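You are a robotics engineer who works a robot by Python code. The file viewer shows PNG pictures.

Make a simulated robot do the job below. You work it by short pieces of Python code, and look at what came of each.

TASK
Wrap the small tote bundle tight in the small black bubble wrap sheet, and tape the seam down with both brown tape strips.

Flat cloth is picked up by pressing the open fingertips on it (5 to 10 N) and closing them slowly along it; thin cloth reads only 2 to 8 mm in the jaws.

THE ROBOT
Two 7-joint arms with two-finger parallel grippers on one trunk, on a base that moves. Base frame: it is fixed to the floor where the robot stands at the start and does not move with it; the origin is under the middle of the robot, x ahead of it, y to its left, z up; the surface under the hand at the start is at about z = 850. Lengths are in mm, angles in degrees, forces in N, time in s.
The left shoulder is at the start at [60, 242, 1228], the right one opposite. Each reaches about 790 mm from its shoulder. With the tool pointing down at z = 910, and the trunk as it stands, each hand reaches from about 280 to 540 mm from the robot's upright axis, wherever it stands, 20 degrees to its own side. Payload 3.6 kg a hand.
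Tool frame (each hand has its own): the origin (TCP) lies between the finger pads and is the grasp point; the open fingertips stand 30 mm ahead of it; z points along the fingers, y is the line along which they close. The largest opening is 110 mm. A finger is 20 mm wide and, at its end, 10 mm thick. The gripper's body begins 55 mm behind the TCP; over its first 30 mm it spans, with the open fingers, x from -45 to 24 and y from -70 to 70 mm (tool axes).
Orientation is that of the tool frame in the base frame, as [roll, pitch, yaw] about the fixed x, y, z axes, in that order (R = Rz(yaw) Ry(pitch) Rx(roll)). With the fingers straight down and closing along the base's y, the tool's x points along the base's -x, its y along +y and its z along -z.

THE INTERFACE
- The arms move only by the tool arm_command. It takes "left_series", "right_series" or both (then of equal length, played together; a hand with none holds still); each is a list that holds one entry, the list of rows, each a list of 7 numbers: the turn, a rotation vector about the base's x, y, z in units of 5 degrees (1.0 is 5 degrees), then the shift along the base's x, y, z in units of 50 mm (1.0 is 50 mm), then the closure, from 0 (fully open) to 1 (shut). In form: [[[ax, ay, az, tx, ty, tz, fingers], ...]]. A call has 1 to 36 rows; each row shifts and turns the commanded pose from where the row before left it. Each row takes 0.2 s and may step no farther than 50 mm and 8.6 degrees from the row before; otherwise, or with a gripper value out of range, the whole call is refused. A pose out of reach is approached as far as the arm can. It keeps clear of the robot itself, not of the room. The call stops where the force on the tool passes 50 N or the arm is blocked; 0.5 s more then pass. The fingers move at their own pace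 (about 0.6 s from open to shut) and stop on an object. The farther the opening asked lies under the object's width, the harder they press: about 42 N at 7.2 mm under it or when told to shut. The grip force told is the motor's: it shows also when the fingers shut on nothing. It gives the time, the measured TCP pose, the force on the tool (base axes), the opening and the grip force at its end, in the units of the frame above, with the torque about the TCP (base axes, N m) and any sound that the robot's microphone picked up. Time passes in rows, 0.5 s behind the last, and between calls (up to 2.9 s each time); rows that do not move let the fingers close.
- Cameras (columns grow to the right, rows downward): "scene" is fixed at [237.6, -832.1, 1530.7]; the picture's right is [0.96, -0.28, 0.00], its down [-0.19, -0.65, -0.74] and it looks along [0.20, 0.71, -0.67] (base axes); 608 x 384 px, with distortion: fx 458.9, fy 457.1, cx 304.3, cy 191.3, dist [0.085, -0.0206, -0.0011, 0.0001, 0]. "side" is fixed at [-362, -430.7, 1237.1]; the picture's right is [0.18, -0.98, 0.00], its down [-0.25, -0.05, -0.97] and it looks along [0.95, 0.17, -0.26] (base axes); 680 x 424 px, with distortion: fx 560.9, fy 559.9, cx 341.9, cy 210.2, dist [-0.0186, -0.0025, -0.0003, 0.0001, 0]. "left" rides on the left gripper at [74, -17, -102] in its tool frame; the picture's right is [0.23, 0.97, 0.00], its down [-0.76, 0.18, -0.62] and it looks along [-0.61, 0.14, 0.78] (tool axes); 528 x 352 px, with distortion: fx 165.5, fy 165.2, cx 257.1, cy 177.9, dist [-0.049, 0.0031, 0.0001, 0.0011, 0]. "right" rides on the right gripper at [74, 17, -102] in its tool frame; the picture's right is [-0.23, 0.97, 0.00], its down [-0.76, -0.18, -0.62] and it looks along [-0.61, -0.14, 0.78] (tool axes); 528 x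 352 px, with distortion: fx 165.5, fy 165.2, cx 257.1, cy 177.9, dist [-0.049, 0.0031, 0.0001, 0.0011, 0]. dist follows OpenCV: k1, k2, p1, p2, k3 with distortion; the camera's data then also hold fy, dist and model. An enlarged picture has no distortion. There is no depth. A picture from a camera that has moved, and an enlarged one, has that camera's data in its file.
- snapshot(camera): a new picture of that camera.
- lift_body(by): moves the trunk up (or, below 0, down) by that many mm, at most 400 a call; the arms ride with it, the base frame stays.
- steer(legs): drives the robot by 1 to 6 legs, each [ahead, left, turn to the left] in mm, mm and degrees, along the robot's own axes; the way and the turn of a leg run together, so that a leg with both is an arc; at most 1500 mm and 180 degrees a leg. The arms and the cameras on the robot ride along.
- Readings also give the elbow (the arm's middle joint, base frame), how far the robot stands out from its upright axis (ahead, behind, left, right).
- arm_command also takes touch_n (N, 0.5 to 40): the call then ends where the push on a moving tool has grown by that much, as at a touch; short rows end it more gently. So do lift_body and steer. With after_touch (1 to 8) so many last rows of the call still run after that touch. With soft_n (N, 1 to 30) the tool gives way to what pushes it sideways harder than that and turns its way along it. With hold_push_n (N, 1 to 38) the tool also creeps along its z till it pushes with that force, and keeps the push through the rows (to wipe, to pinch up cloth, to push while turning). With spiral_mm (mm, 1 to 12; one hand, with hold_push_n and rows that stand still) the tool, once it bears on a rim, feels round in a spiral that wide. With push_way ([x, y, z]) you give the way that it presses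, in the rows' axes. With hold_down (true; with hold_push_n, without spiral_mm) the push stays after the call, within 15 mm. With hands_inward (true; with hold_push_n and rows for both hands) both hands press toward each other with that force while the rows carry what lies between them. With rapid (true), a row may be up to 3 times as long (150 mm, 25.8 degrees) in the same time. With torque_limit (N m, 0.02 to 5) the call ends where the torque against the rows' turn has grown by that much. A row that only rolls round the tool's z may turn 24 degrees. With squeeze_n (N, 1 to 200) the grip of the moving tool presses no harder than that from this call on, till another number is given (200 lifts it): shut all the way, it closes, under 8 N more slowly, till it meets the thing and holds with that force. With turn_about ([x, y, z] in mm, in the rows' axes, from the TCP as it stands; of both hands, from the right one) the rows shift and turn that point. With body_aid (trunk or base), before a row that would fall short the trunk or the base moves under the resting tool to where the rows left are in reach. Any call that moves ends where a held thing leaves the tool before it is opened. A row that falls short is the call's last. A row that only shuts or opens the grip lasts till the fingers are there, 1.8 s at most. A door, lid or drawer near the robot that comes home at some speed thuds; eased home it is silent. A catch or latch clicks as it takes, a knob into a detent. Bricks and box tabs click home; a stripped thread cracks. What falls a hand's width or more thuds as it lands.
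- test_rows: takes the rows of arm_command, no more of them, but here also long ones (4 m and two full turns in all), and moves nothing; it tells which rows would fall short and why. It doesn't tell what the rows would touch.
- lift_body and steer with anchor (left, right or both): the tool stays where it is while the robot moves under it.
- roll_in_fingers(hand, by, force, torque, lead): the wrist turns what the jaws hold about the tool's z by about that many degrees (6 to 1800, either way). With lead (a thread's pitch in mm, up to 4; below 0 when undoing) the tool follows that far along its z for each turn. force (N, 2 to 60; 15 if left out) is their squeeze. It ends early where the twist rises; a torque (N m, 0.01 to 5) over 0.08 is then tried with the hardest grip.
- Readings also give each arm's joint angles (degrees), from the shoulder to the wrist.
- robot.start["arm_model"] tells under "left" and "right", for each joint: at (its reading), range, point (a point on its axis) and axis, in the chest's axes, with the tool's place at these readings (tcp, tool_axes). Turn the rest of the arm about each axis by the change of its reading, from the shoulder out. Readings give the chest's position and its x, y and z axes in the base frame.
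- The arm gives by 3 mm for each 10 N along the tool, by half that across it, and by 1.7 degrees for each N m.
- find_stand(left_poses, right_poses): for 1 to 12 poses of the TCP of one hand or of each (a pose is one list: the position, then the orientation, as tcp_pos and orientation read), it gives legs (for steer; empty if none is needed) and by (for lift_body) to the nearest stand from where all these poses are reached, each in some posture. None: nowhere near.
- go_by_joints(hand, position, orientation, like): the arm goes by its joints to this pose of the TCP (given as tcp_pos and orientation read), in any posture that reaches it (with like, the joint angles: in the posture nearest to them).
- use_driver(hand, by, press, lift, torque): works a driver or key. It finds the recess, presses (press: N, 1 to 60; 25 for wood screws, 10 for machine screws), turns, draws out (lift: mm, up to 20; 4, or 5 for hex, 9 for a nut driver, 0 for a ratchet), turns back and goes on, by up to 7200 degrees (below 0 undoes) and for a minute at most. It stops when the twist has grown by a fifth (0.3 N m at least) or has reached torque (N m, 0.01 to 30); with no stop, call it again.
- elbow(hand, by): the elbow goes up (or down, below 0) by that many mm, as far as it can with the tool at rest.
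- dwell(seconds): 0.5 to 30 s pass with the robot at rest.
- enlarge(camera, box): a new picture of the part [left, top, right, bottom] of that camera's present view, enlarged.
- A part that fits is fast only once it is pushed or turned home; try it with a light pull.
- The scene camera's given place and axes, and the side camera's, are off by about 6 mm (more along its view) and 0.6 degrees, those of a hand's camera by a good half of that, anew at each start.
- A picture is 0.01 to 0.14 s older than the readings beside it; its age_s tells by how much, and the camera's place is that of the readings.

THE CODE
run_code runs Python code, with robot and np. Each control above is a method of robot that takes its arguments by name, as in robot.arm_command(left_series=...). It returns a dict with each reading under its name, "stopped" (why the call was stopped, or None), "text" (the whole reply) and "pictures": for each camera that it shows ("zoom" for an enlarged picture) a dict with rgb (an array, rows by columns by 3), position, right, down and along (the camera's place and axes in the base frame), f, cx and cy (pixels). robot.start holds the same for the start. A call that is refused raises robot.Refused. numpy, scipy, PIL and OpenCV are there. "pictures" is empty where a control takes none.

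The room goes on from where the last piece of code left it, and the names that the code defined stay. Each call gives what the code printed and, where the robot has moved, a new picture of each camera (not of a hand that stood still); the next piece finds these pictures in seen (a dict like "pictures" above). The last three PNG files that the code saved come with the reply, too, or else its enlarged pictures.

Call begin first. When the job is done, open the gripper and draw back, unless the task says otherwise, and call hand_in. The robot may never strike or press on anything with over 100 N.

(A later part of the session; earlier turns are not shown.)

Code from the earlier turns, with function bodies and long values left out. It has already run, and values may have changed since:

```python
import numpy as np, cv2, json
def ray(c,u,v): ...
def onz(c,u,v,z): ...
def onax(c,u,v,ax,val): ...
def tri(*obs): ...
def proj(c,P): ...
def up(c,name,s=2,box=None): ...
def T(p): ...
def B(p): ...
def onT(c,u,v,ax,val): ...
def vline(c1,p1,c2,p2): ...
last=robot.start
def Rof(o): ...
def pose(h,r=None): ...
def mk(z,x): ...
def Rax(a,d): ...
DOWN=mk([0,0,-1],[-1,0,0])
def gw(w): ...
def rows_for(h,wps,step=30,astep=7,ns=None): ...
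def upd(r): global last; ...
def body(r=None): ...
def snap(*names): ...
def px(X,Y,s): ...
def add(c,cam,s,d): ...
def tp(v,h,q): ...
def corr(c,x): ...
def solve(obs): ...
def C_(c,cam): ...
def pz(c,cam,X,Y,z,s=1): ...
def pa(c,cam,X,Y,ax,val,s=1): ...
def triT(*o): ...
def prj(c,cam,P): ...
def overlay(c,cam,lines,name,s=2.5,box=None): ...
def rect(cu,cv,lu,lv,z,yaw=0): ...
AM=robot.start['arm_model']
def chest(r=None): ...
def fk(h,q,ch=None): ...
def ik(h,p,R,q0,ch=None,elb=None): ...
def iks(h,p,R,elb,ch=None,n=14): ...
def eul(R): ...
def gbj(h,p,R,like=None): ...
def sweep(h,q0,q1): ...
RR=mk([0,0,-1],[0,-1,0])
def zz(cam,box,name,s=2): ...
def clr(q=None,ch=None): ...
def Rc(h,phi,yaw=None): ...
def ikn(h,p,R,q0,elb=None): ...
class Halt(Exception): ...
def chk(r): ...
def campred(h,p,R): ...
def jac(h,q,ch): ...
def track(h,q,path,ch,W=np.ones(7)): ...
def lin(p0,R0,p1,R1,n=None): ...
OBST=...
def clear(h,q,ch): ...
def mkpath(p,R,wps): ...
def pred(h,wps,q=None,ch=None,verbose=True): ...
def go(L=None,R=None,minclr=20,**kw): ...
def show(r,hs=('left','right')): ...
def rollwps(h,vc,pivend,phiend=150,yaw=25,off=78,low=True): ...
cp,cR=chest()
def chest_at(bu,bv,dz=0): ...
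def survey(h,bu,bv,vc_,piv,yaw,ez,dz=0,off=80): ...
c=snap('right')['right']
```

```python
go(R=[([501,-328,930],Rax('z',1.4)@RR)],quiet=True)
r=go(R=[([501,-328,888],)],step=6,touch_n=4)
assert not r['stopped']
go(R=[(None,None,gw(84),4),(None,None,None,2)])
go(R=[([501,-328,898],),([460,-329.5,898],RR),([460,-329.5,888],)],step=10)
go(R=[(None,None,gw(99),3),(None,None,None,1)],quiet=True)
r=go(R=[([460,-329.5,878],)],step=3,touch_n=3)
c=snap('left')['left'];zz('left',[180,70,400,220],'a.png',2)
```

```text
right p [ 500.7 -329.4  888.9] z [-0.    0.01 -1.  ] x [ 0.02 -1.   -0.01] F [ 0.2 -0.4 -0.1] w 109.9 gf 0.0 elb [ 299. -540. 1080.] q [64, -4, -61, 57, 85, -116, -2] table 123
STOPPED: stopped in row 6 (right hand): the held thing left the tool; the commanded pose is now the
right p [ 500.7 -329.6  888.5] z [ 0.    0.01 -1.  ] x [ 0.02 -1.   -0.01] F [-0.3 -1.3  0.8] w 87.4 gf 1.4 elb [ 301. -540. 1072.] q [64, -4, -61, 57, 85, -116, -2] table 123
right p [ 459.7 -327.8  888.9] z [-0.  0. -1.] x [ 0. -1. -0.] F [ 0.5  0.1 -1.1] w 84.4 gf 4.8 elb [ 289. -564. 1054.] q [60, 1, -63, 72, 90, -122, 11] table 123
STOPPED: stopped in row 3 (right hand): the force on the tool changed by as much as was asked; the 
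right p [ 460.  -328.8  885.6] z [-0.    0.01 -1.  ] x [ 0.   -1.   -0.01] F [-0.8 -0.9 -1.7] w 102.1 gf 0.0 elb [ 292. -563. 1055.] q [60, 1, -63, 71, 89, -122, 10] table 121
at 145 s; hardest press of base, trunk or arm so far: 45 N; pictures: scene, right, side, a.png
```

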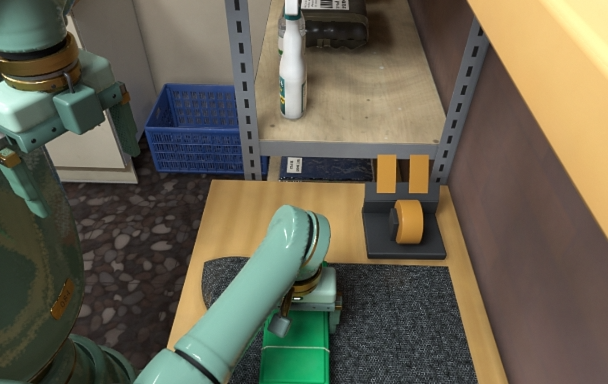

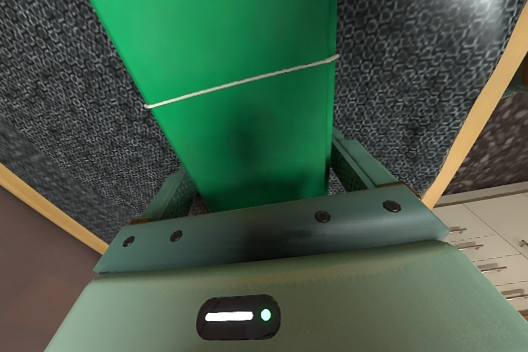

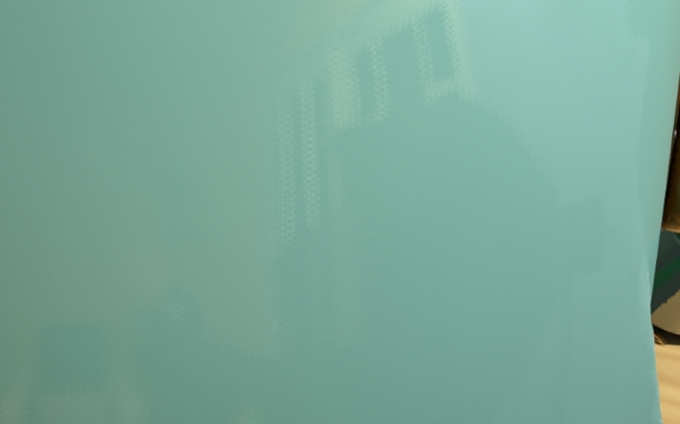

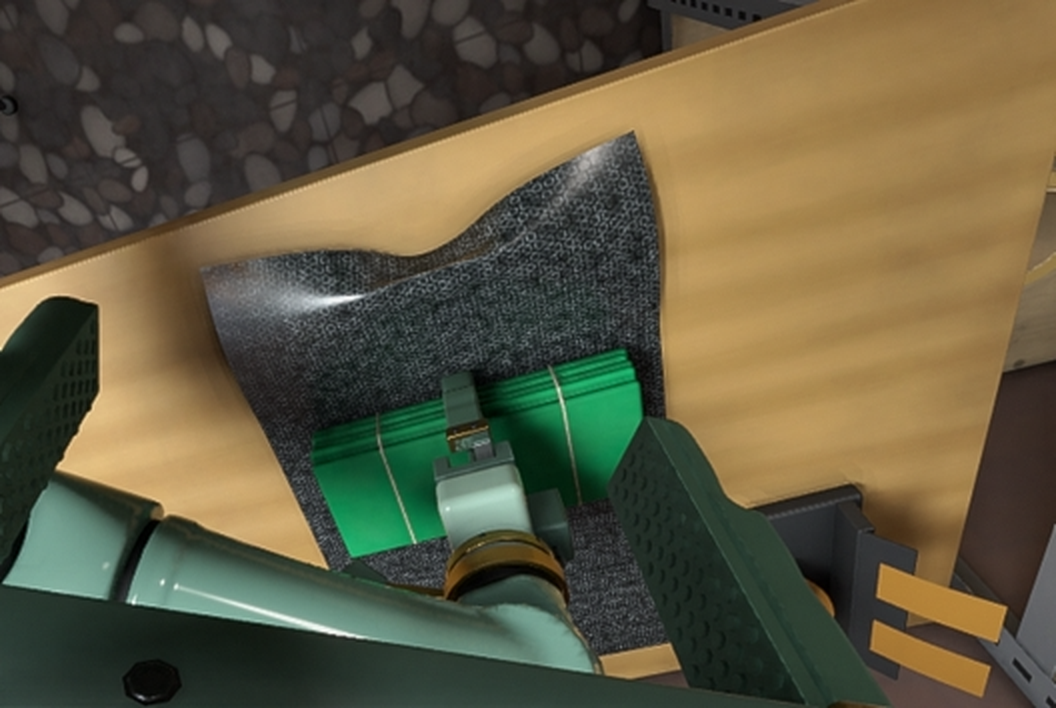

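```python
p,_=pose('right')
w=[(None,None,None,4),([330,-370,p[2]],RR)]
pred('right',w)
r=go(R=w,step=8,hold_push_n=5)
c=snap('right')['right'];up(c,'b.png',2)
zl=zz('left',[130,20,420,210],'a.png',2)
```

```text
pred right q [53, 16, -72, 109, 99, -131, 39] elb [ 261. -646. 1023.] maxerr 0.0 min clr table 121 end {}
right p [ 329.5 -370.   883.3] z [ 0. -0. -1.] x [ 0. -1.  0.] F [ 2.  -0.1  3.6] w 98.6 gf 1.4 elb [ 262. -648. 1028.] q [54, 17, -74, 108, 98, -129, 38] table 117
at 150 s; hardest press of base, trunk or arm so far: 45 N; pictures: scene, right, side, b.png, a.png
```

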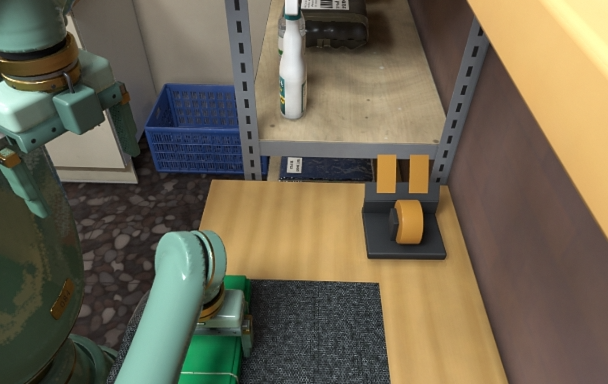

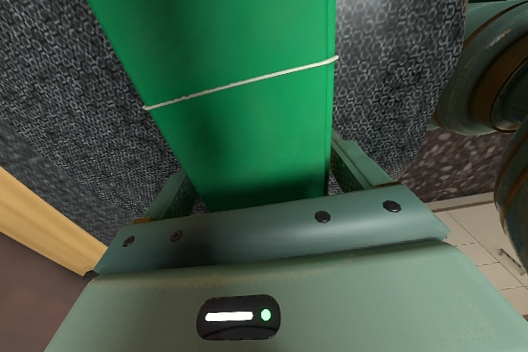

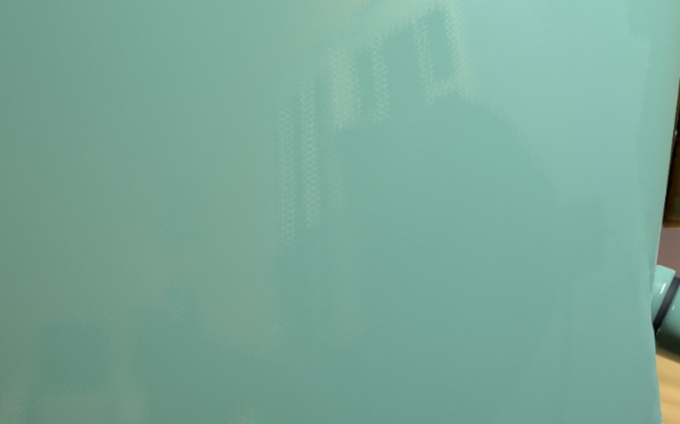

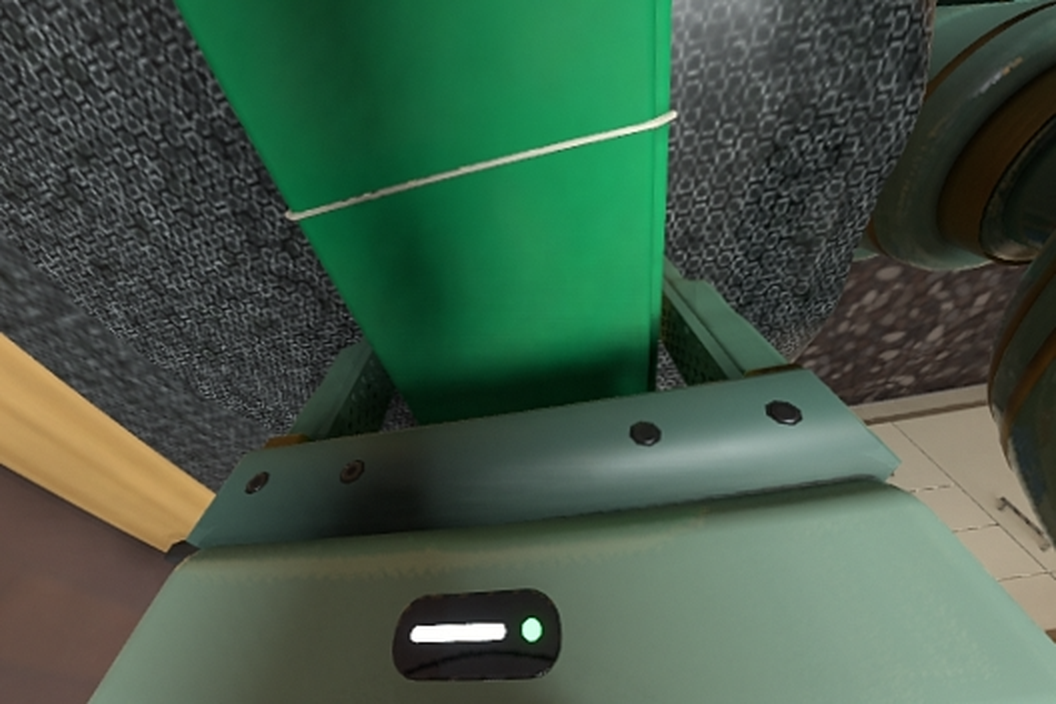

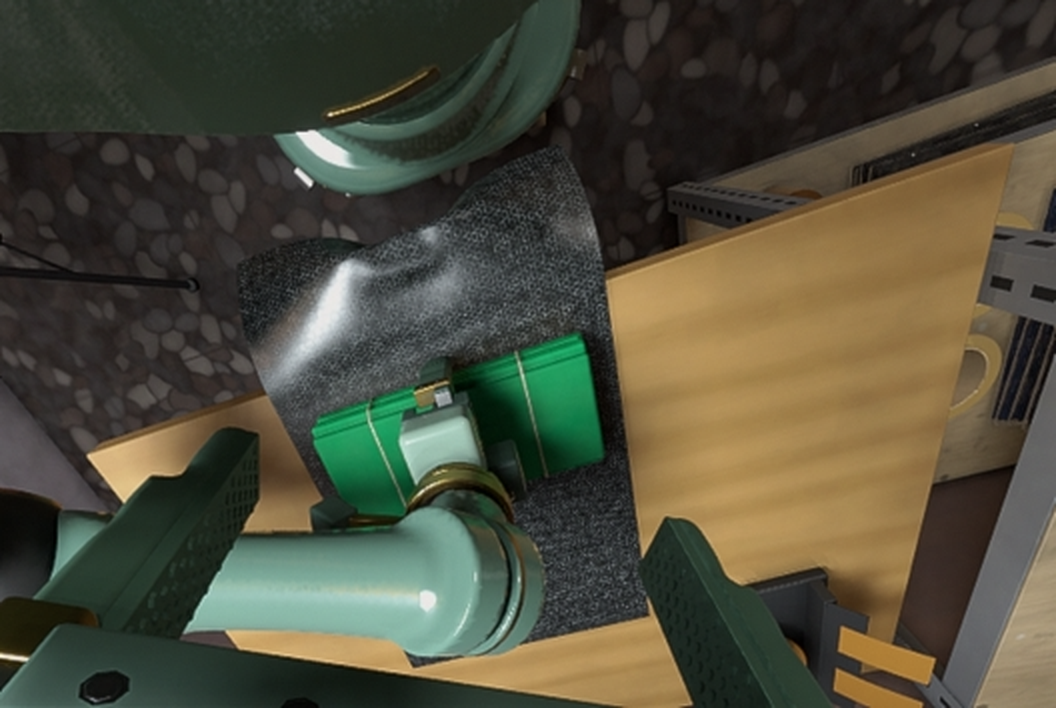

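```python
r=chk(upd(robot.steer(legs=[[-64,-29,0]],anchor='right')));show(r);body()
vc=-370;YAW=45
pl,Rl=pose('left')
w=[([190,-200,1130],Rax('z',-70)@DOWN),([190,-120,1000],Rc('left',60)),([170,-130,880],Rc('left',15)),([150,-170,760],Rc('left',0)),([165,vc+80,745],),([170,vc+80,875],),([224,vc+80,875],)]
o,_,_=pred('left',w)
for x in o[::4]: print(x[0].round(0),x[1].round(0),round(x[2],1),round(clear('left',x[0],chest())['shelf']))
go(L=w,test=True)
```

```text
left p [ 162.9 -365.6 1204. ] z [-0.  0. -1.] x [-0.87  0.5   0.  ] F [-0.4  0.3 -0.2] w 110.2 gf 0.1 elb [ 199.  -83. 1434.] q [138, 15, -91, 121, 158, -94, 100] shelf 123
right p [ 327.2 -371.6  881.7] z [ 0. -0. -1.] x [-0.01 -1.    0.  ] F [0.3 1.9 4.2] w 98.6 gf 1.1 elb [ 214. -632. 1036.] q [57, 9, -70, 91, 95, -126, 26] table 118
base [ -92.8 -373.5] head 0.0 chest [ -52.3 -375.5 1230. ] [0.9479, -0.2986, -0.1115] travel [-343.0, 420.0] out [486.0, 302.0, 350.0, 326.0]
 pred left q [52, 45, -123, 114, 73, 73, -163] elb [ 125.   71. 1051.] maxerr 33.0 min clr shelf 74 end {'table': 78}
[135.  18. -91. 124. 157. -95.  96.] [ 204.  -63. 1420.] 0.0 107
[ 126.   33.  -89.  135.  151. -102.   80.] [ 206.   14. 1367.] 0.0 74
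[ 117.   50.  -88.  142.  148. -110.   58.] [ 173.   89. 1306.] 0.0 101
[ 97.  73. -82. 144. 126. -92.  16.] [  85.  156. 1234.] 29.4 120
[  94.  100. -107.  144.  111.  -46.  -53.] [ -61.  178. 1221.] 22.4 121
[ 100.  107. -138.  142.  112.  -14. -111.] [-107.  170. 1202.] 0.0 167
[  70.   82. -141.  126.   58.   51. -121.] [  13.  173. 1180.] 0.0 203
[  50.   60. -135.  105.   50.   83. -143.] [  71.  125. 1086.] 0.0 207
[  37.   44. -129.   86.   47.   94. -150.] [  73.   68. 1013.] 0.0 205
[  36.   34. -125.   84.   55.   89. -155.] [ 84.  23. 983.] 0.0 194
[  40.   40. -124.  102.   62.   82. -163.] [  96.   47. 1007.] 0.0 182
[  49.   46. -124.  116.   70.   75. -167.] [ 112.   74. 1044.] 0.0 166
Traceback (most recent call last):
  File "code47", line 8, in <module>
    go(L=w,test=True)
    ~~^^^^^^^^^^^^^^^
  File "code39", line 32, in go
    r=_go(L=L,R=R,**kw)
  File "code4", line 50, in go
    r=robot.test_rows(**{h+'_series':[a[h]] for h in a}); print(r['text']); return r
Refused: the rows must be a list of 1 to 36 entries
at 152 s; hardest press of base, trunk or arm so far: 45 N; pictures: scene, left, side
```

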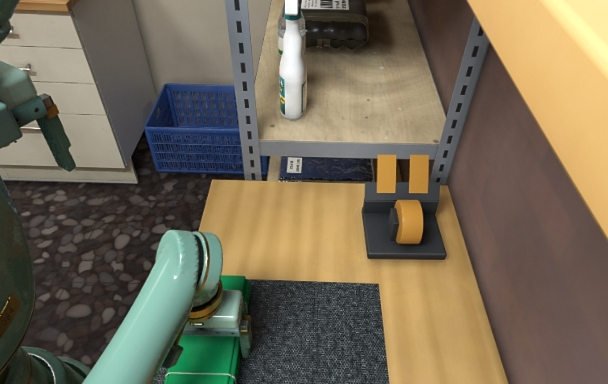

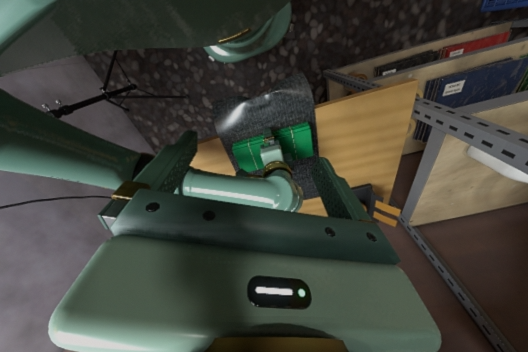

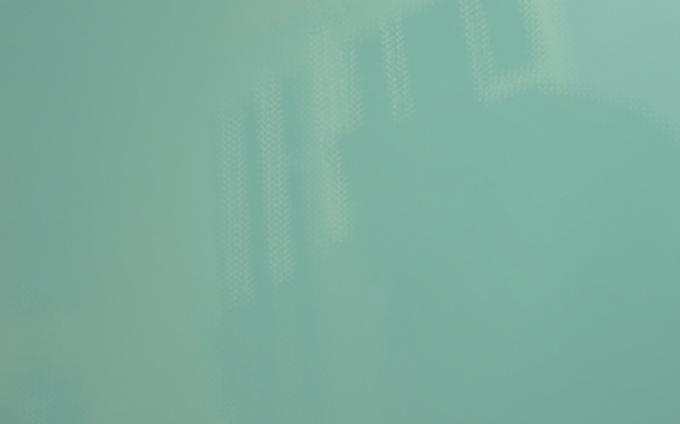

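```python
def rep(h,o,k=4):
    for x in o[::k]+[o[-1]]: print('   ',x[0].round(0),x[1].round(0),round(x[2],1),min(clear(h,x[0],chest()).items(),key=lambda t:t[1]))
w1=[([230,-260,1130],Rax('z',-70)@DOWN),([240,-200,1020],Rc('left',90,35))]
o,_,_=pred('left',w1);rep('left',o)
w2=[([240,-180,920],Rc('left',50)),([190,-170,800],Rc('left',0)),([165,-170,745],)]
w3=[([165,vc+80,745],),([185,vc+80,875],)]+rollwps('left',vc,310,150,45,80,low=False)
for ez in (1100,1170):
    q,e,el=ik('left',*w1[-1],o[-1][0],None,ez);print(ez,q.round(0),el.round(0))
    o2,_,_=pred('left',w2,q)
    o3,_,_=pred('left',w3,o2[-1][0]);rep('left',o3)
```

```text
pred left q [67, 71, -69, 136, 115, -71, -12] elb [  83.  152. 1174.] maxerr 0.0 min clr shelf 56 end {'shelf': 91}
    [134.  18. -91. 123. 156. -96.  95.] [ 208.  -65. 1416.] 0.0 ('shelf', 105.36012797116334)
    [ 121.   30.  -90.  129.  147. -104.   72.] [ 224.   -1. 1348.] 0.0 ('shelf', 59.31197701087514)
    [ 100.   49.  -82.  137.  130. -101.   43.] [ 192.   83. 1245.] 0.0 ('shelf', 78.41611502556665)
    [ 67.  71. -69. 136. 115. -71. -12.] [  83.  152. 1174.] 0.0 ('shelf', 91.33965584432022)
    [ 67.  71. -69. 136. 115. -71. -12.] [  83.  152. 1174.] 0.0 ('shelf', 91.33965584432022)
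1100 [ 38.  61. -35. 136. 117. -92.  -3.] [  72.  132. 1100.]
 pred left q [-8, -21, 55, 80, 126, -125, -172] elb [ -89. -221.  932.] maxerr 2.4 min clr table 85 end {}
 pred left q [56, 9, -35, 41, 155, -147, 20] elb [ 219. -101. 1046.] maxerr 19.9 min clr table 69 end {'table': 69}
    [  -9.  -21.   51.   81.  126. -122. -172.] [ -95. -225.  935.] 3.9 ('table', 145.7989963244118)
    [ -17.  -23.   32.   87.  116. -106. -172.] [-126. -241.  949.] 19.9 ('table', 126.22717158417692)
    [ -29.  -23.   18.  109.  112.  -88. -172.] [-179. -247.  975.] 7.2 ('table', 112.02411805115281)
    [ -28.  -22.   10.  121.   97.  -77. -159.] [-175. -247.  973.] 0.0 ('table', 84.40973914418237)
    [-20. -18.   4. 137.  72. -95. -97.] [-139. -227.  948.] 0.0 ('table', 113.51766928131195)
    [   3.   -7.   -1.  132.   87. -131.  -33.] [ -20. -170.  917.] 0.0 ('table', 138.73187071785654)
    [  24.    9.  -12.  110.  115. -138.    5.] [ 88. -89. 942.] 0.0 ('table', 113.36847969097781)
    [  42.   14.  -24.   78.  137. -138.   17.] [166. -70. 995.] 0.0 ('shelf', 96.71936372022535)
    [  56.    9.  -35.   41.  155. -147.   20.] [ 219. -101. 1046.] 0.0 ('table', 69.10779089199036)
1170 [ 65.  70. -67. 136. 116. -72. -11.] [  82.  152. 1170.]
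 pred left q [-23, 28, -18, 80, -35, 61, -81] elb [-146.    5.  971.] maxerr 0.0 min clr table 85 end {}
 pred left q [59, 12, -47, 41, 160, -137, 12] elb [ 225.  -88. 1056.] maxerr 0.0 min clr shelf 37 end {'shelf': 92, 'table': 69}
    [-23.  26. -20.  81. -35.  58. -81.] [-149.   -7.  966.] 0.0 ('table', 149.15880667999465)
    [-22.  16. -25.  83. -37.  49. -83.] [-152.  -60.  948.] 0.0 ('table', 149.15880587126819)
    [-27.  23. -25. 107. -35.  30. -70.] [-173.  -23.  970.] 0.0 ('table', 121.15821188202531)
    [-18.  35. -33. 121. -27.   4. -47.] [-119.   31.  976.] 0.0 ('table', 84.40974988836734)
    [ 11.  53. -53. 137.  17. -36. -24.] [   2.  101. 1024.] 0.0 ('table', 113.51761107554145)
    [ 40.  54. -61. 132.  70. -53. -18.] [  93.  103. 1066.] 0.0 ('shelf', 128.5993174208482)
    [ 56.  46. -66. 110. 114. -69. -19.] [ 154.   73. 1086.] 0.0 ('shelf', 63.15579237984116)
    [ 65.  33. -72.  78. 149. -93. -14.] [ 207.   14. 1092.] 0.0 ('shelf', 37.216705725017746)
    [  59.   12.  -47.   41.  160. -137.   12.] [ 225.  -88. 1056.] 0.0 ('table', 69.10785523579125)
at 152 s; hardest press of base, trunk or arm so far: 45 N; pictures: none, as the robot has not moved
```

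```python
go(L=w1,step=20,astep=5)
o,_,_=pred('left',w2[:1])
for ez in (1150,1200,1250):
    q,e,el=ik('left',*w2[0],o[-1][0],None,ez);print(ez,q.round(0),el.round(0))
    o2,_,_=pred('left',w2[1:],q);print([round(x[0][5]) for x in o2])
    o3,_,_=pred('left',w3,o2[-1][0]);print([round(x[0][5]) for x in o3])
```

```text
left p [ 240.2 -198.7 1019.7] z [ 0.01 -0.57 -0.82] x [-0.    0.82 -0.57] F [-0.1 -0.3  0. ] w 110.2 gf 0.1 elb [  84.  154. 1178.] q [68, 70, -71, 136, 115, -71, -12] shelf 92
 pred left q [29, 79, -69, 133, 35, -12, -29] elb [   9.  169. 1153.] maxerr 0.0 min clr shelf 102 end {}
1150 [ 25.  78. -65. 133.  38. -13. -33.] [   6.  168. 1150.]
 pred left q [-22, 29, -20, 79, -33, 61, -83] elb [-143.    8.  972.] maxerr 0.0 min clr table 85 end {}
[-9, -4, 2, 9, 18, 28, 38, 49, 53, 57, 61]
 pred left q [59, 11, -46, 39, 159, -138, 12] elb [ 224.  -91. 1059.] maxerr 0.0 min clr shelf 39 end {'shelf': 95, 'table': 69}
[58, 55, 53, 51, 48, 44, 39, 34, 30, 25, 21, 17, 4, -8, -19, -29, -36, -43, -47, -51, -55, -58, -61, -65, -70, -76, -81, -88, -94, -102, -119, -138]
1200 [  90.   75. -136.  133.  -39.  -14.   53.] [  62.  165. 1200.]
 pred left q [29, 47, -115, 79, -88, -88, 92] elb [  45.   77. 1011.] maxerr 0.0 min clr table 85 end {}
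[-19, -26, -35, -45, -54, -63, -72, -80, -82, -85, -88]
 pred left q [87, 8, -147, 39, -21, 114, 75] elb [ 269. -104. 1158.] maxerr 3.9 min clr shelf 38 end {'shelf': 97, 'table': 69}
[-86, -84, -82, -81, -79, -77, -76, -74, -72, -70, -69, -65, -59, -54, -50, -47, -44, -41, -36, -31, -24, -14, 0, 9, 23, 35, 47, 58, 71, 83, 97, 114]
1250 [  99.   72. -147.  133.  -49.  -18.   66.] [  78.  160. 1212.]
 pred left q [35, 44, -125, 79, -80, -94, 92] elb [  65.   70. 1012.] maxerr 0.0 min clr table 85 end {}
[-24, -33, -43, -52, -62, -70, -79, -86, -89, -91, -94]
 pred left q [87, 8, -147, 39, -21, 114, 75] elb [ 269. -104. 1158.] maxerr 0.3 min clr shelf 38 end {'shelf': 97, 'table': 69}
[-92, -90, -89, -88, -86, -85, -83, -82, -81, -79, -78, -74, -68, -63, -58, -54, -49, -44, -37, -30, -22, -11, 0, 12, 23, 35, 47, 58, 71, 83, 97, 114]
at 156 s; hardest press of base, trunk or arm so far: 45 N; pictures: scene, left, side
```

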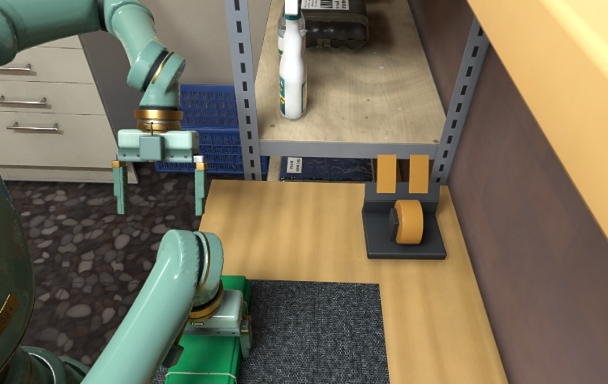

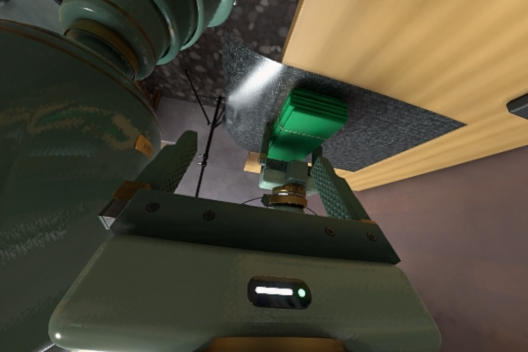

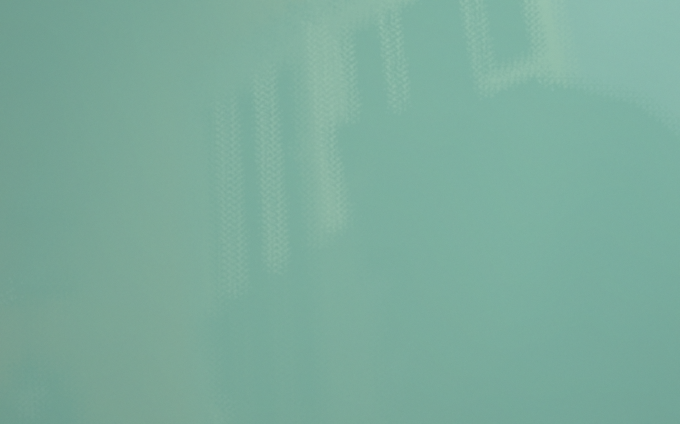

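```python
p,_=pose('right')
w=[([272,-370,p[2]],RR)]
pred('right',w)
r=go(R=w,step=6)
zl=zz('left',[170,10,480,200],'a.png',2.3)
c=snap('scene')['scene']
print('far-left corner',pz(zl,'left',0,0,852))
```

```text
pred right q [55, 11, -75, 102, 97, -128, 37] elb [ 205. -648. 1031.] maxerr 0.0 min clr table 119 end {}
right p [ 271.2 -369.5  881.7] z [ 0. -0. -1.] x [ 0. -1.  0.] F [-0.4  0.1 -1.3] w 98.6 gf 1.2 elb [ 206. -647. 1034.] q [56, 11, -76, 102, 96, -127, 37] table 118
far-left corner [ 129.2 -187.   852. ]
at 159 s; hardest press of base, trunk or arm so far: 45 N; pictures: scene, right, side, a.png
```

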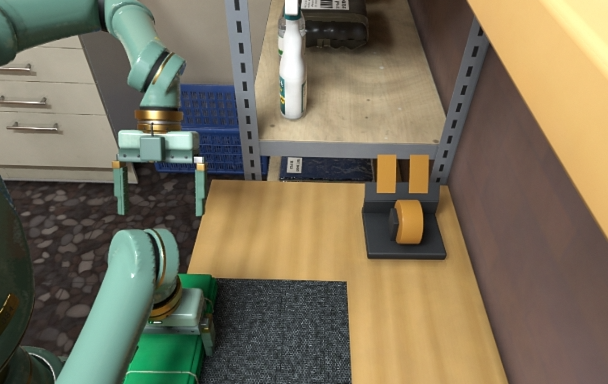

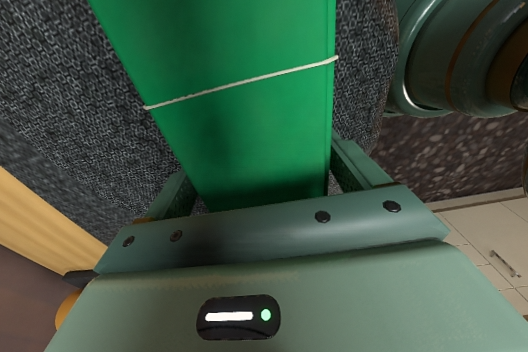

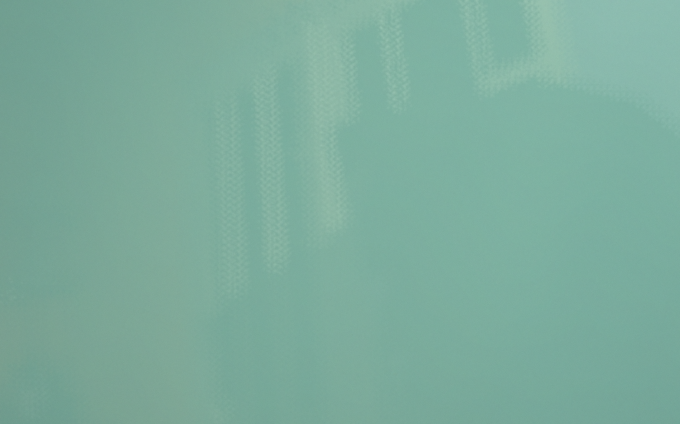

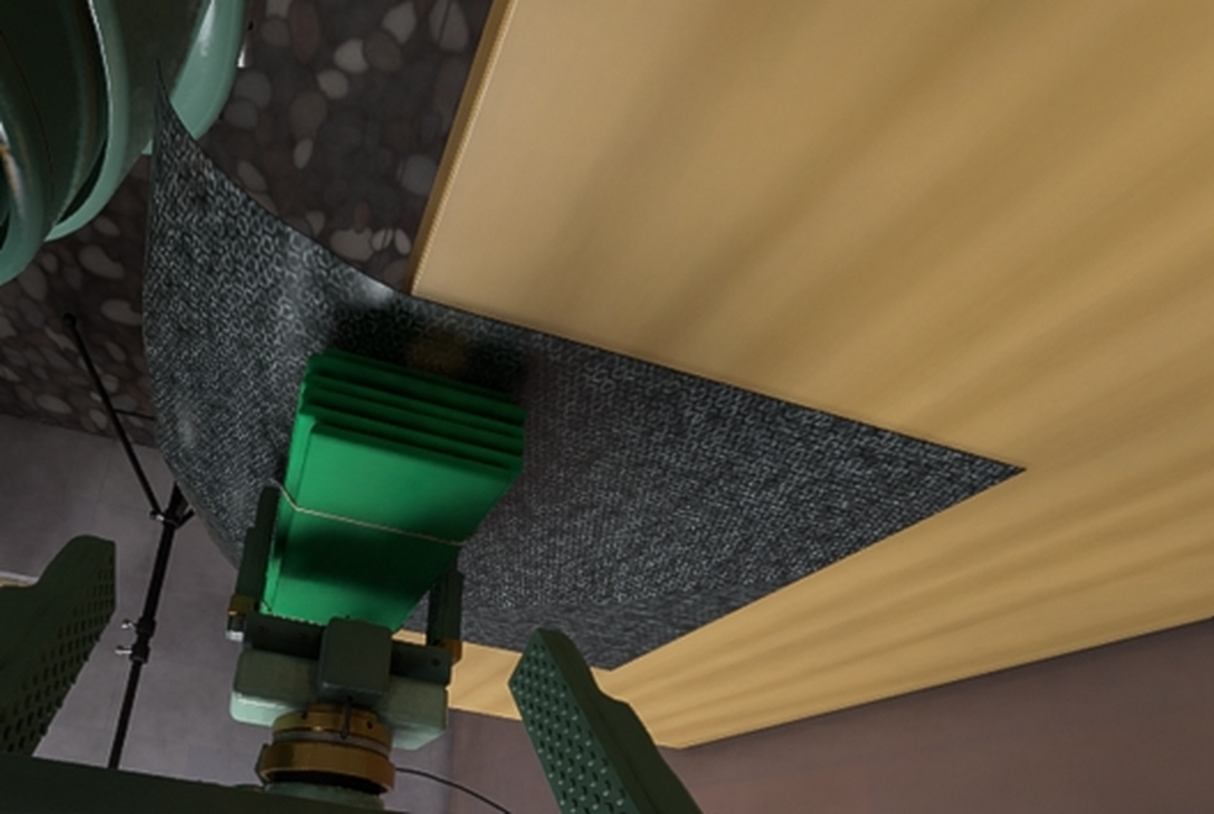

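```python
print('far corners',pz(zl,'left',1026,469,852,2.3),pz(zl,'left',611,670,852,2.3),pz(c,'scene',347,282,852))
print('table edge',pz(zl,'left',412,293,850,2.3),pz(zl,'left',507,0,850,2.3),'low edge',pa(zl,'left',406,288,0,254,2.3))
print('flap side',[pa(zl,'left',X,Y,1,-232,2.3) for X,Y in [(412,293),(340,262),(260,205),(200,147),(172,103),(159,63)]])
print('bundle top corners',pz(zl,'left',315,420,899,2.3),pz(zl,'left',518,470,899,2.3), 'bottom',pz(zl,'left',328,349,854,2.3))
```

```text
far corners [ 531.5 -228.4  852. ] [ 529.5 -494.6  852. ] [ 544.2 -234.4  852. ]
table edge [ 256.8 -231.3  850. ] [ 255.1 -156.9  850. ] low edge [ 254.  -229.9  850.5]
flap side [array([ 256.9, -232. ,  849.1]), array([ 229. , -232. ,  844.3]), array([ 197. , -232. ,  828.3]), array([ 171.5, -232. ,  808.4]), array([ 157.5, -232. ,  790.2]), array([ 148.6, -232. ,  770.7])]
bundle top corners [ 230.4 -250.   899. ] [ 310.  -249.3  899. ] bottom [ 231.3 -259.6  854. ]
at 159 s; hardest press of base, trunk or arm so far: 45 N; pictures: none, as the robot has not moved
```

```python
YAW=50
w=[([215,-170,930],Rc('left',50)),([170,-150,800],Rc('left',0)),([172,-170,726],)]
pred('left',w)
go(L=w,test=True,step=45,astep=8)
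go(L=w[:1],step=15,astep=4)
go(L=w[1:],step=15,astep=4)
c=snap('left')['left'];up(c,'a.png',2.5)
```

```text
pred left q [11, 46, -82, 71, 18, 74, -118] elb [-11.  71. 993.] maxerr 0.2 min clr table 99 end {}
every row is in reach
left p [ 216.2 -169.7  930.8] z [ 0.41 -0.77 -0.5 ] x [ 0.49  0.64 -0.58] F [-1.5  0.1  0.5] w 110.2 gf 0.1 elb [   9.  177. 1189.] q [61, 84, -105, 134, 71, 1, -71] table 126
left p [ 172.7 -170.7  726.5] z [ 0.64 -0.77  0.  ] x [ 0.77  0.64 -0.  ] F [ 0.8 -0.3 -0.1] w 110.2 gf 0.0 elb [ 30.  71. 996.] q [24, 46, -105, 72, 30, 82, -128] table 142
at 167 s; hardest press of base, trunk or arm so far: 45 N; pictures: scene, left, side, a.png
```

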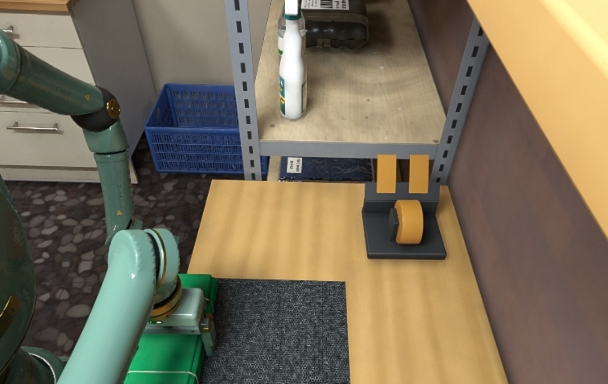

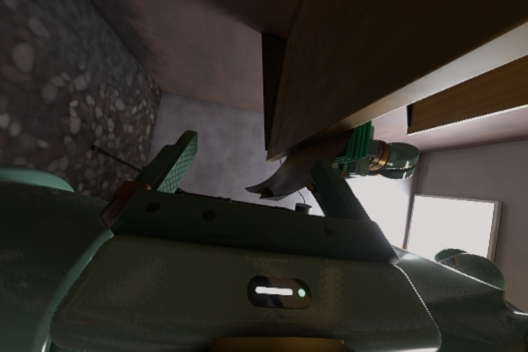

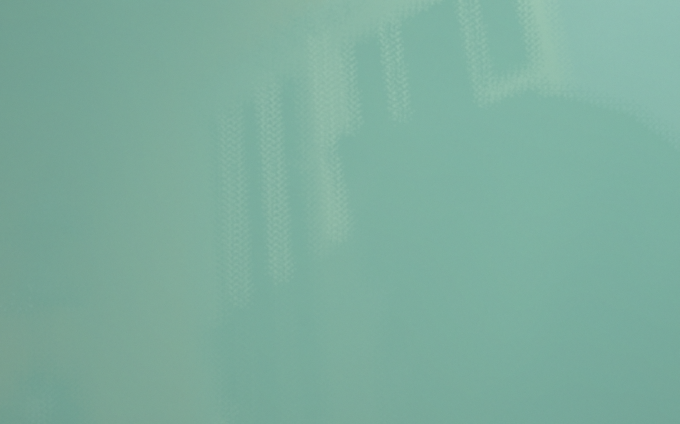

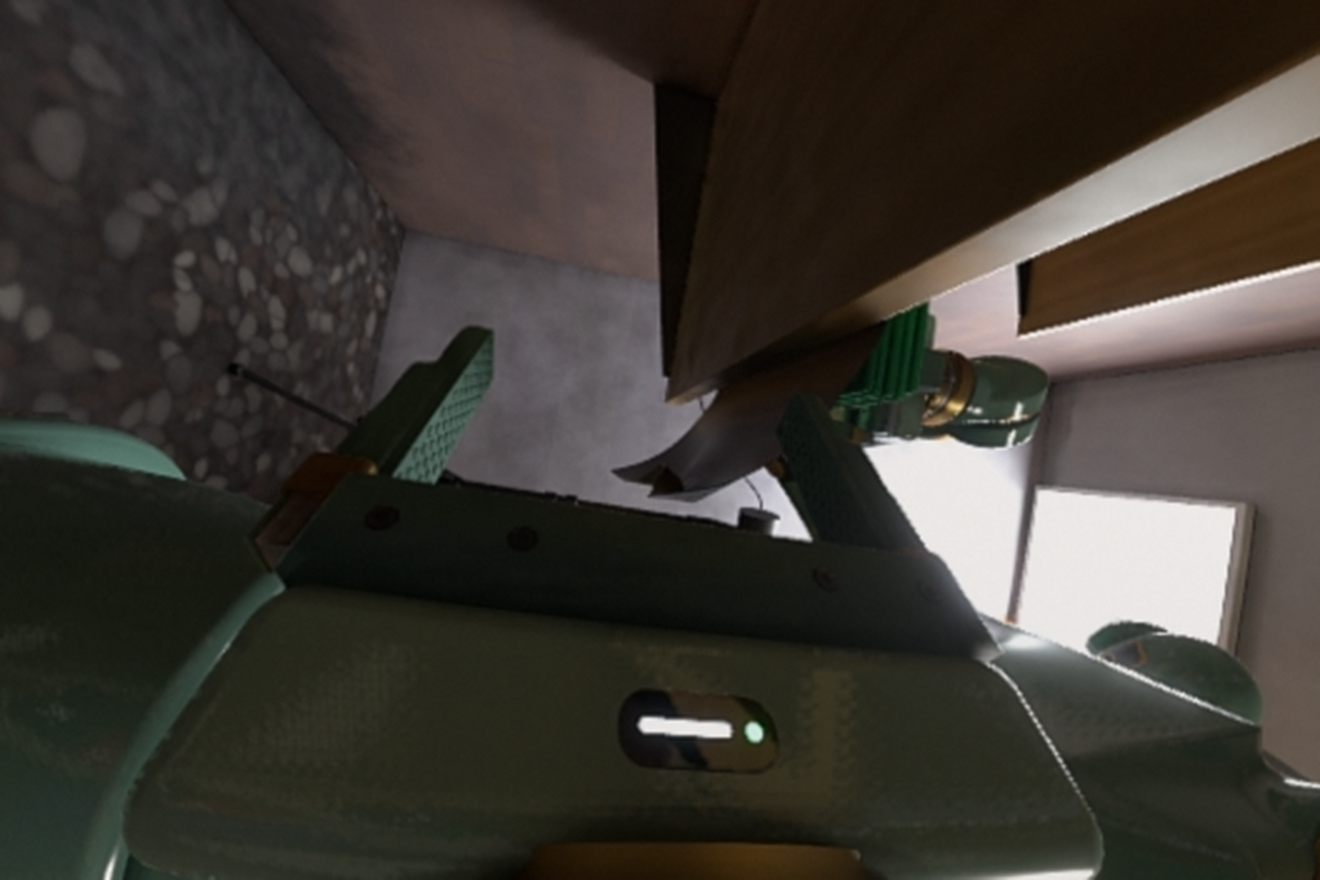

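```python
print('flap',[pa(c,'left',X,Y,1,-232,2.5) for X,Y in [(650,495),(700,487),(750,472),(850,385),(883,325)]], pa(c,'left',613,472,1,-508,2.5))
print('table',pa(c,'left',1319,55,0,255,2.5),pa(c,'left',1319,137,0,255,2.5))
print('board corner',[pa(c,'left',1019,335,2,z,2.5).round(0) for z in (1340,1400)],[pa(c,'left',1319,263,2,z,2.5).round(0) for z in (1340,1400)])
w3=[([172,-238,726],),([172,-238,840],),([172,vc+80,865],)]+rollwps('left',vc,310,150,YAW,80,low=False)
o,_,_=pred('left',w3);rep('left',o,3)
```

```text
flap [array([ 149.1, -232. ,  742.2]), array([ 156.7, -232. ,  765. ]), array([ 167.8, -232. ,  788.2]), array([ 220., -232.,  833.]), array([ 254.6, -232. ,  846.4])] [ 144.7 -508.   745.1]
table [255.  -85.9 819.5] [255.  -95.  843.3]
board corner [array([ 462., -576., 1340.]), array([ 490., -627., 1400.])] [array([ 457., -283., 1340.]), array([ 484., -306., 1400.])]
 pred left q [59, 17, -57, 46, 163, -124, 4] elb [ 220.  -63. 1057.] maxerr 0.0 min clr shelf 20 end {'shelf': 74, 'table': 65}
    [  24.   44. -104.   74.   33.   79. -130.] [ 34.  65. 993.] 0.0 ('table', 142.17757440896645)
    [  24.   44. -102.   83.   39.   71. -135.] [ 35.  64. 993.] 0.0 ('table', 132.70775542087378)
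    [  26.   54. -101.  103.   46.   62. -140.] [  31.  103. 1030.] 0.0 ('table', 118.28123762832402)
    [  25.   52.  -97.  115.   59.   53. -153.] [  32.   97. 1024.] 0.0 ('table', 118.92372297980052)
    [  33.   54.  -94.  120.   78.   41. -151.] [  55.  105. 1043.] 0.0 ('table', 76.03034494283246)
    [  47.   59.  -98.  133.  127.   33. -166.] [  81.  122. 1085.] 0.0 ('table', 98.72918450627725)
    [  83.   56. -121.  134.  160.   28. -155.] [ 152.  114. 1167.] 0.0 ('shelf', 116.14636215593413)
    [ 109.   44. -140.  125.  160.    6. -107.] [ 203.   71. 1257.] 0.0 ('shelf', 63.394350468122525)
    [ 104.   42. -130.  109.  160.  -27.  -71.] [ 214.   60. 1240.] 0.0 ('shelf', 36.00069494760372)
    [  84.   39. -104.   87.  161.  -64.  -40.] [ 218.   44. 1165.] 0.0 ('shelf', 19.846816182924556)
    [  63.   25.  -69.   59.  162. -107.   -8.] [ 217.  -24. 1073.] 0.0 ('shelf', 49.90577371147435)
    [  59.   17.  -57.   46.  163. -124.    4.] [ 220.  -63. 1057.] 0.0 ('table', 64.76834914482379)
at 167 s; hardest press of base, trunk or arm so far: 45 N; pictures: none, as the robot has not moved
```

```python
OBST['board']=([515,-710,1420],[790,40,1520])
go(L=[([192,-180,714],),([192,-238,714],)],step=10)
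c=snap('left')['left'];up(c,'a.png',1.6)
go(L=[([186,-240,760],),([174,-240,800],)],step=8)
c=snap('left')['left'];up(c,'b.png',2)
```

```text
left p [ 191.2 -238.2  713.7] z [ 0.64 -0.77 -0.  ] x [ 0.77  0.64 -0.  ] F [ 0.3  0.5 -0.3] w 110.2 gf 0.1 elb [ 48.  32. 971.] q [26, 37, -104, 70, 37, 76, -130] table 132
left p [ 174.1 -239.8  800. ] z [ 0.64 -0.77 -0.  ] x [ 0.77  0.64 -0.  ] F [ 0.5 -0.   0.4] w 110.2 gf 0.1 elb [  33.   91. 1026.] q [27, 51, -102, 98, 45, 64, -139] table 117
at 172 s; hardest press of base, trunk or arm so far: 45 N; pictures: scene, left, side, a.png, b.png
```

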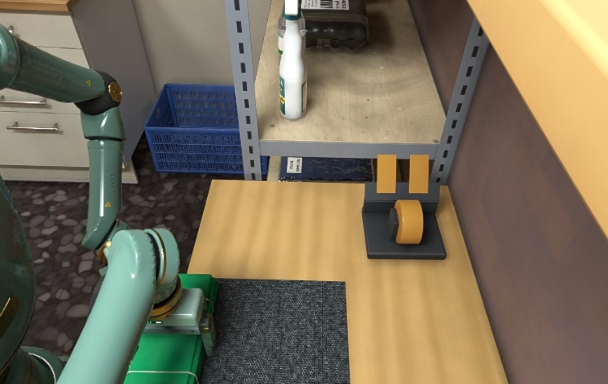

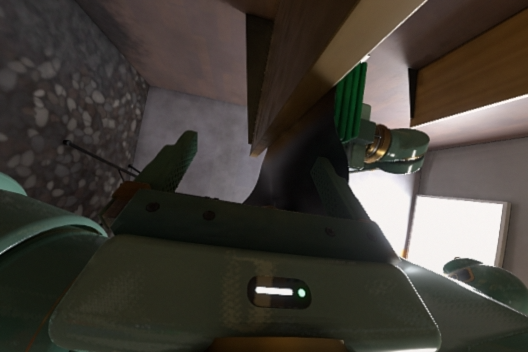

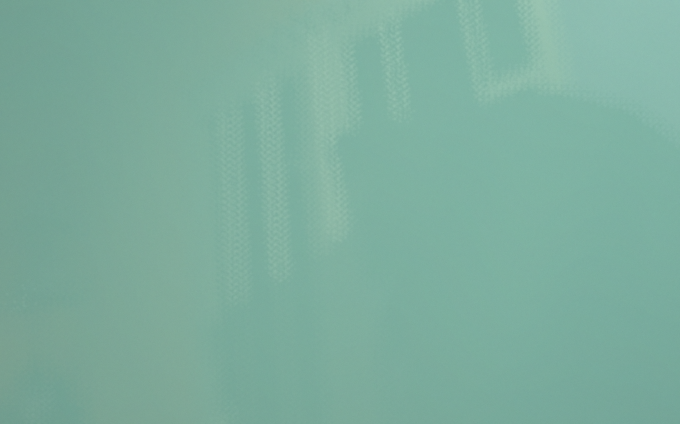

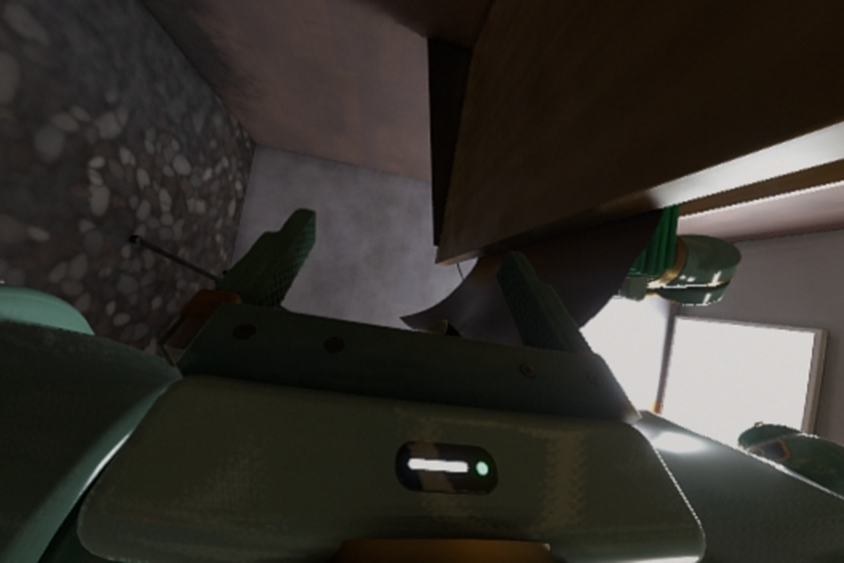

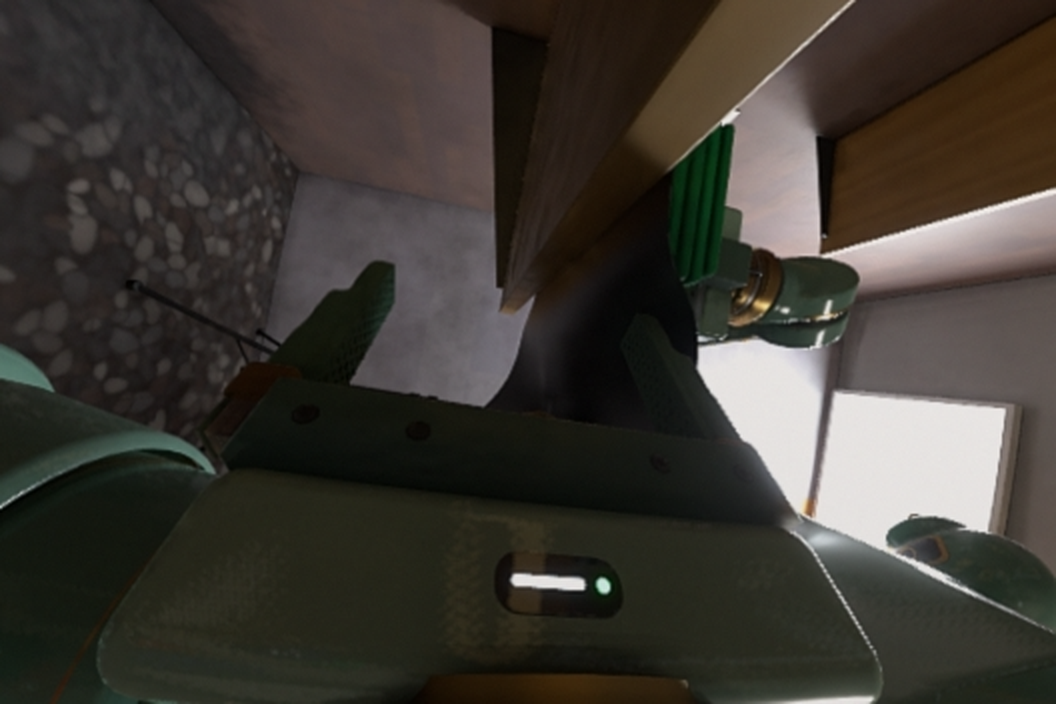

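```python
p,_=pose('right')
go(R=[(p+[0,0,4],),(None,None,0.0,3),(None,None,0.,1),(p+[0,0,70],None,None,7)],quiet=True)
w=[([275,-400,1010],),([250,-520,1020],Rc('right',90,35))]
pred('right',w)
go(R=w,step=20,astep=5)
c=snap('right')['right'];up(c,'a.png',2.5)
```

```text
pred right q [34, 47, -28, 134, 118, -108, 8] elb [  95. -834. 1043.] maxerr 0.0 min clr lamp 101 end {}
right p [ 251.3 -520.5 1019.7] z [-0.    0.58 -0.82] x [ 0.   -0.82 -0.58] F [ 0.9  0.8 -0.5] w 109.8 gf 0.0 elb [  92. -833. 1042.] q [34, 47, -28, 134, 118, -108, 7] lamp 102
at 178 s; hardest press of base, trunk or arm so far: 45 N; pictures: scene, right, side, a.png
```

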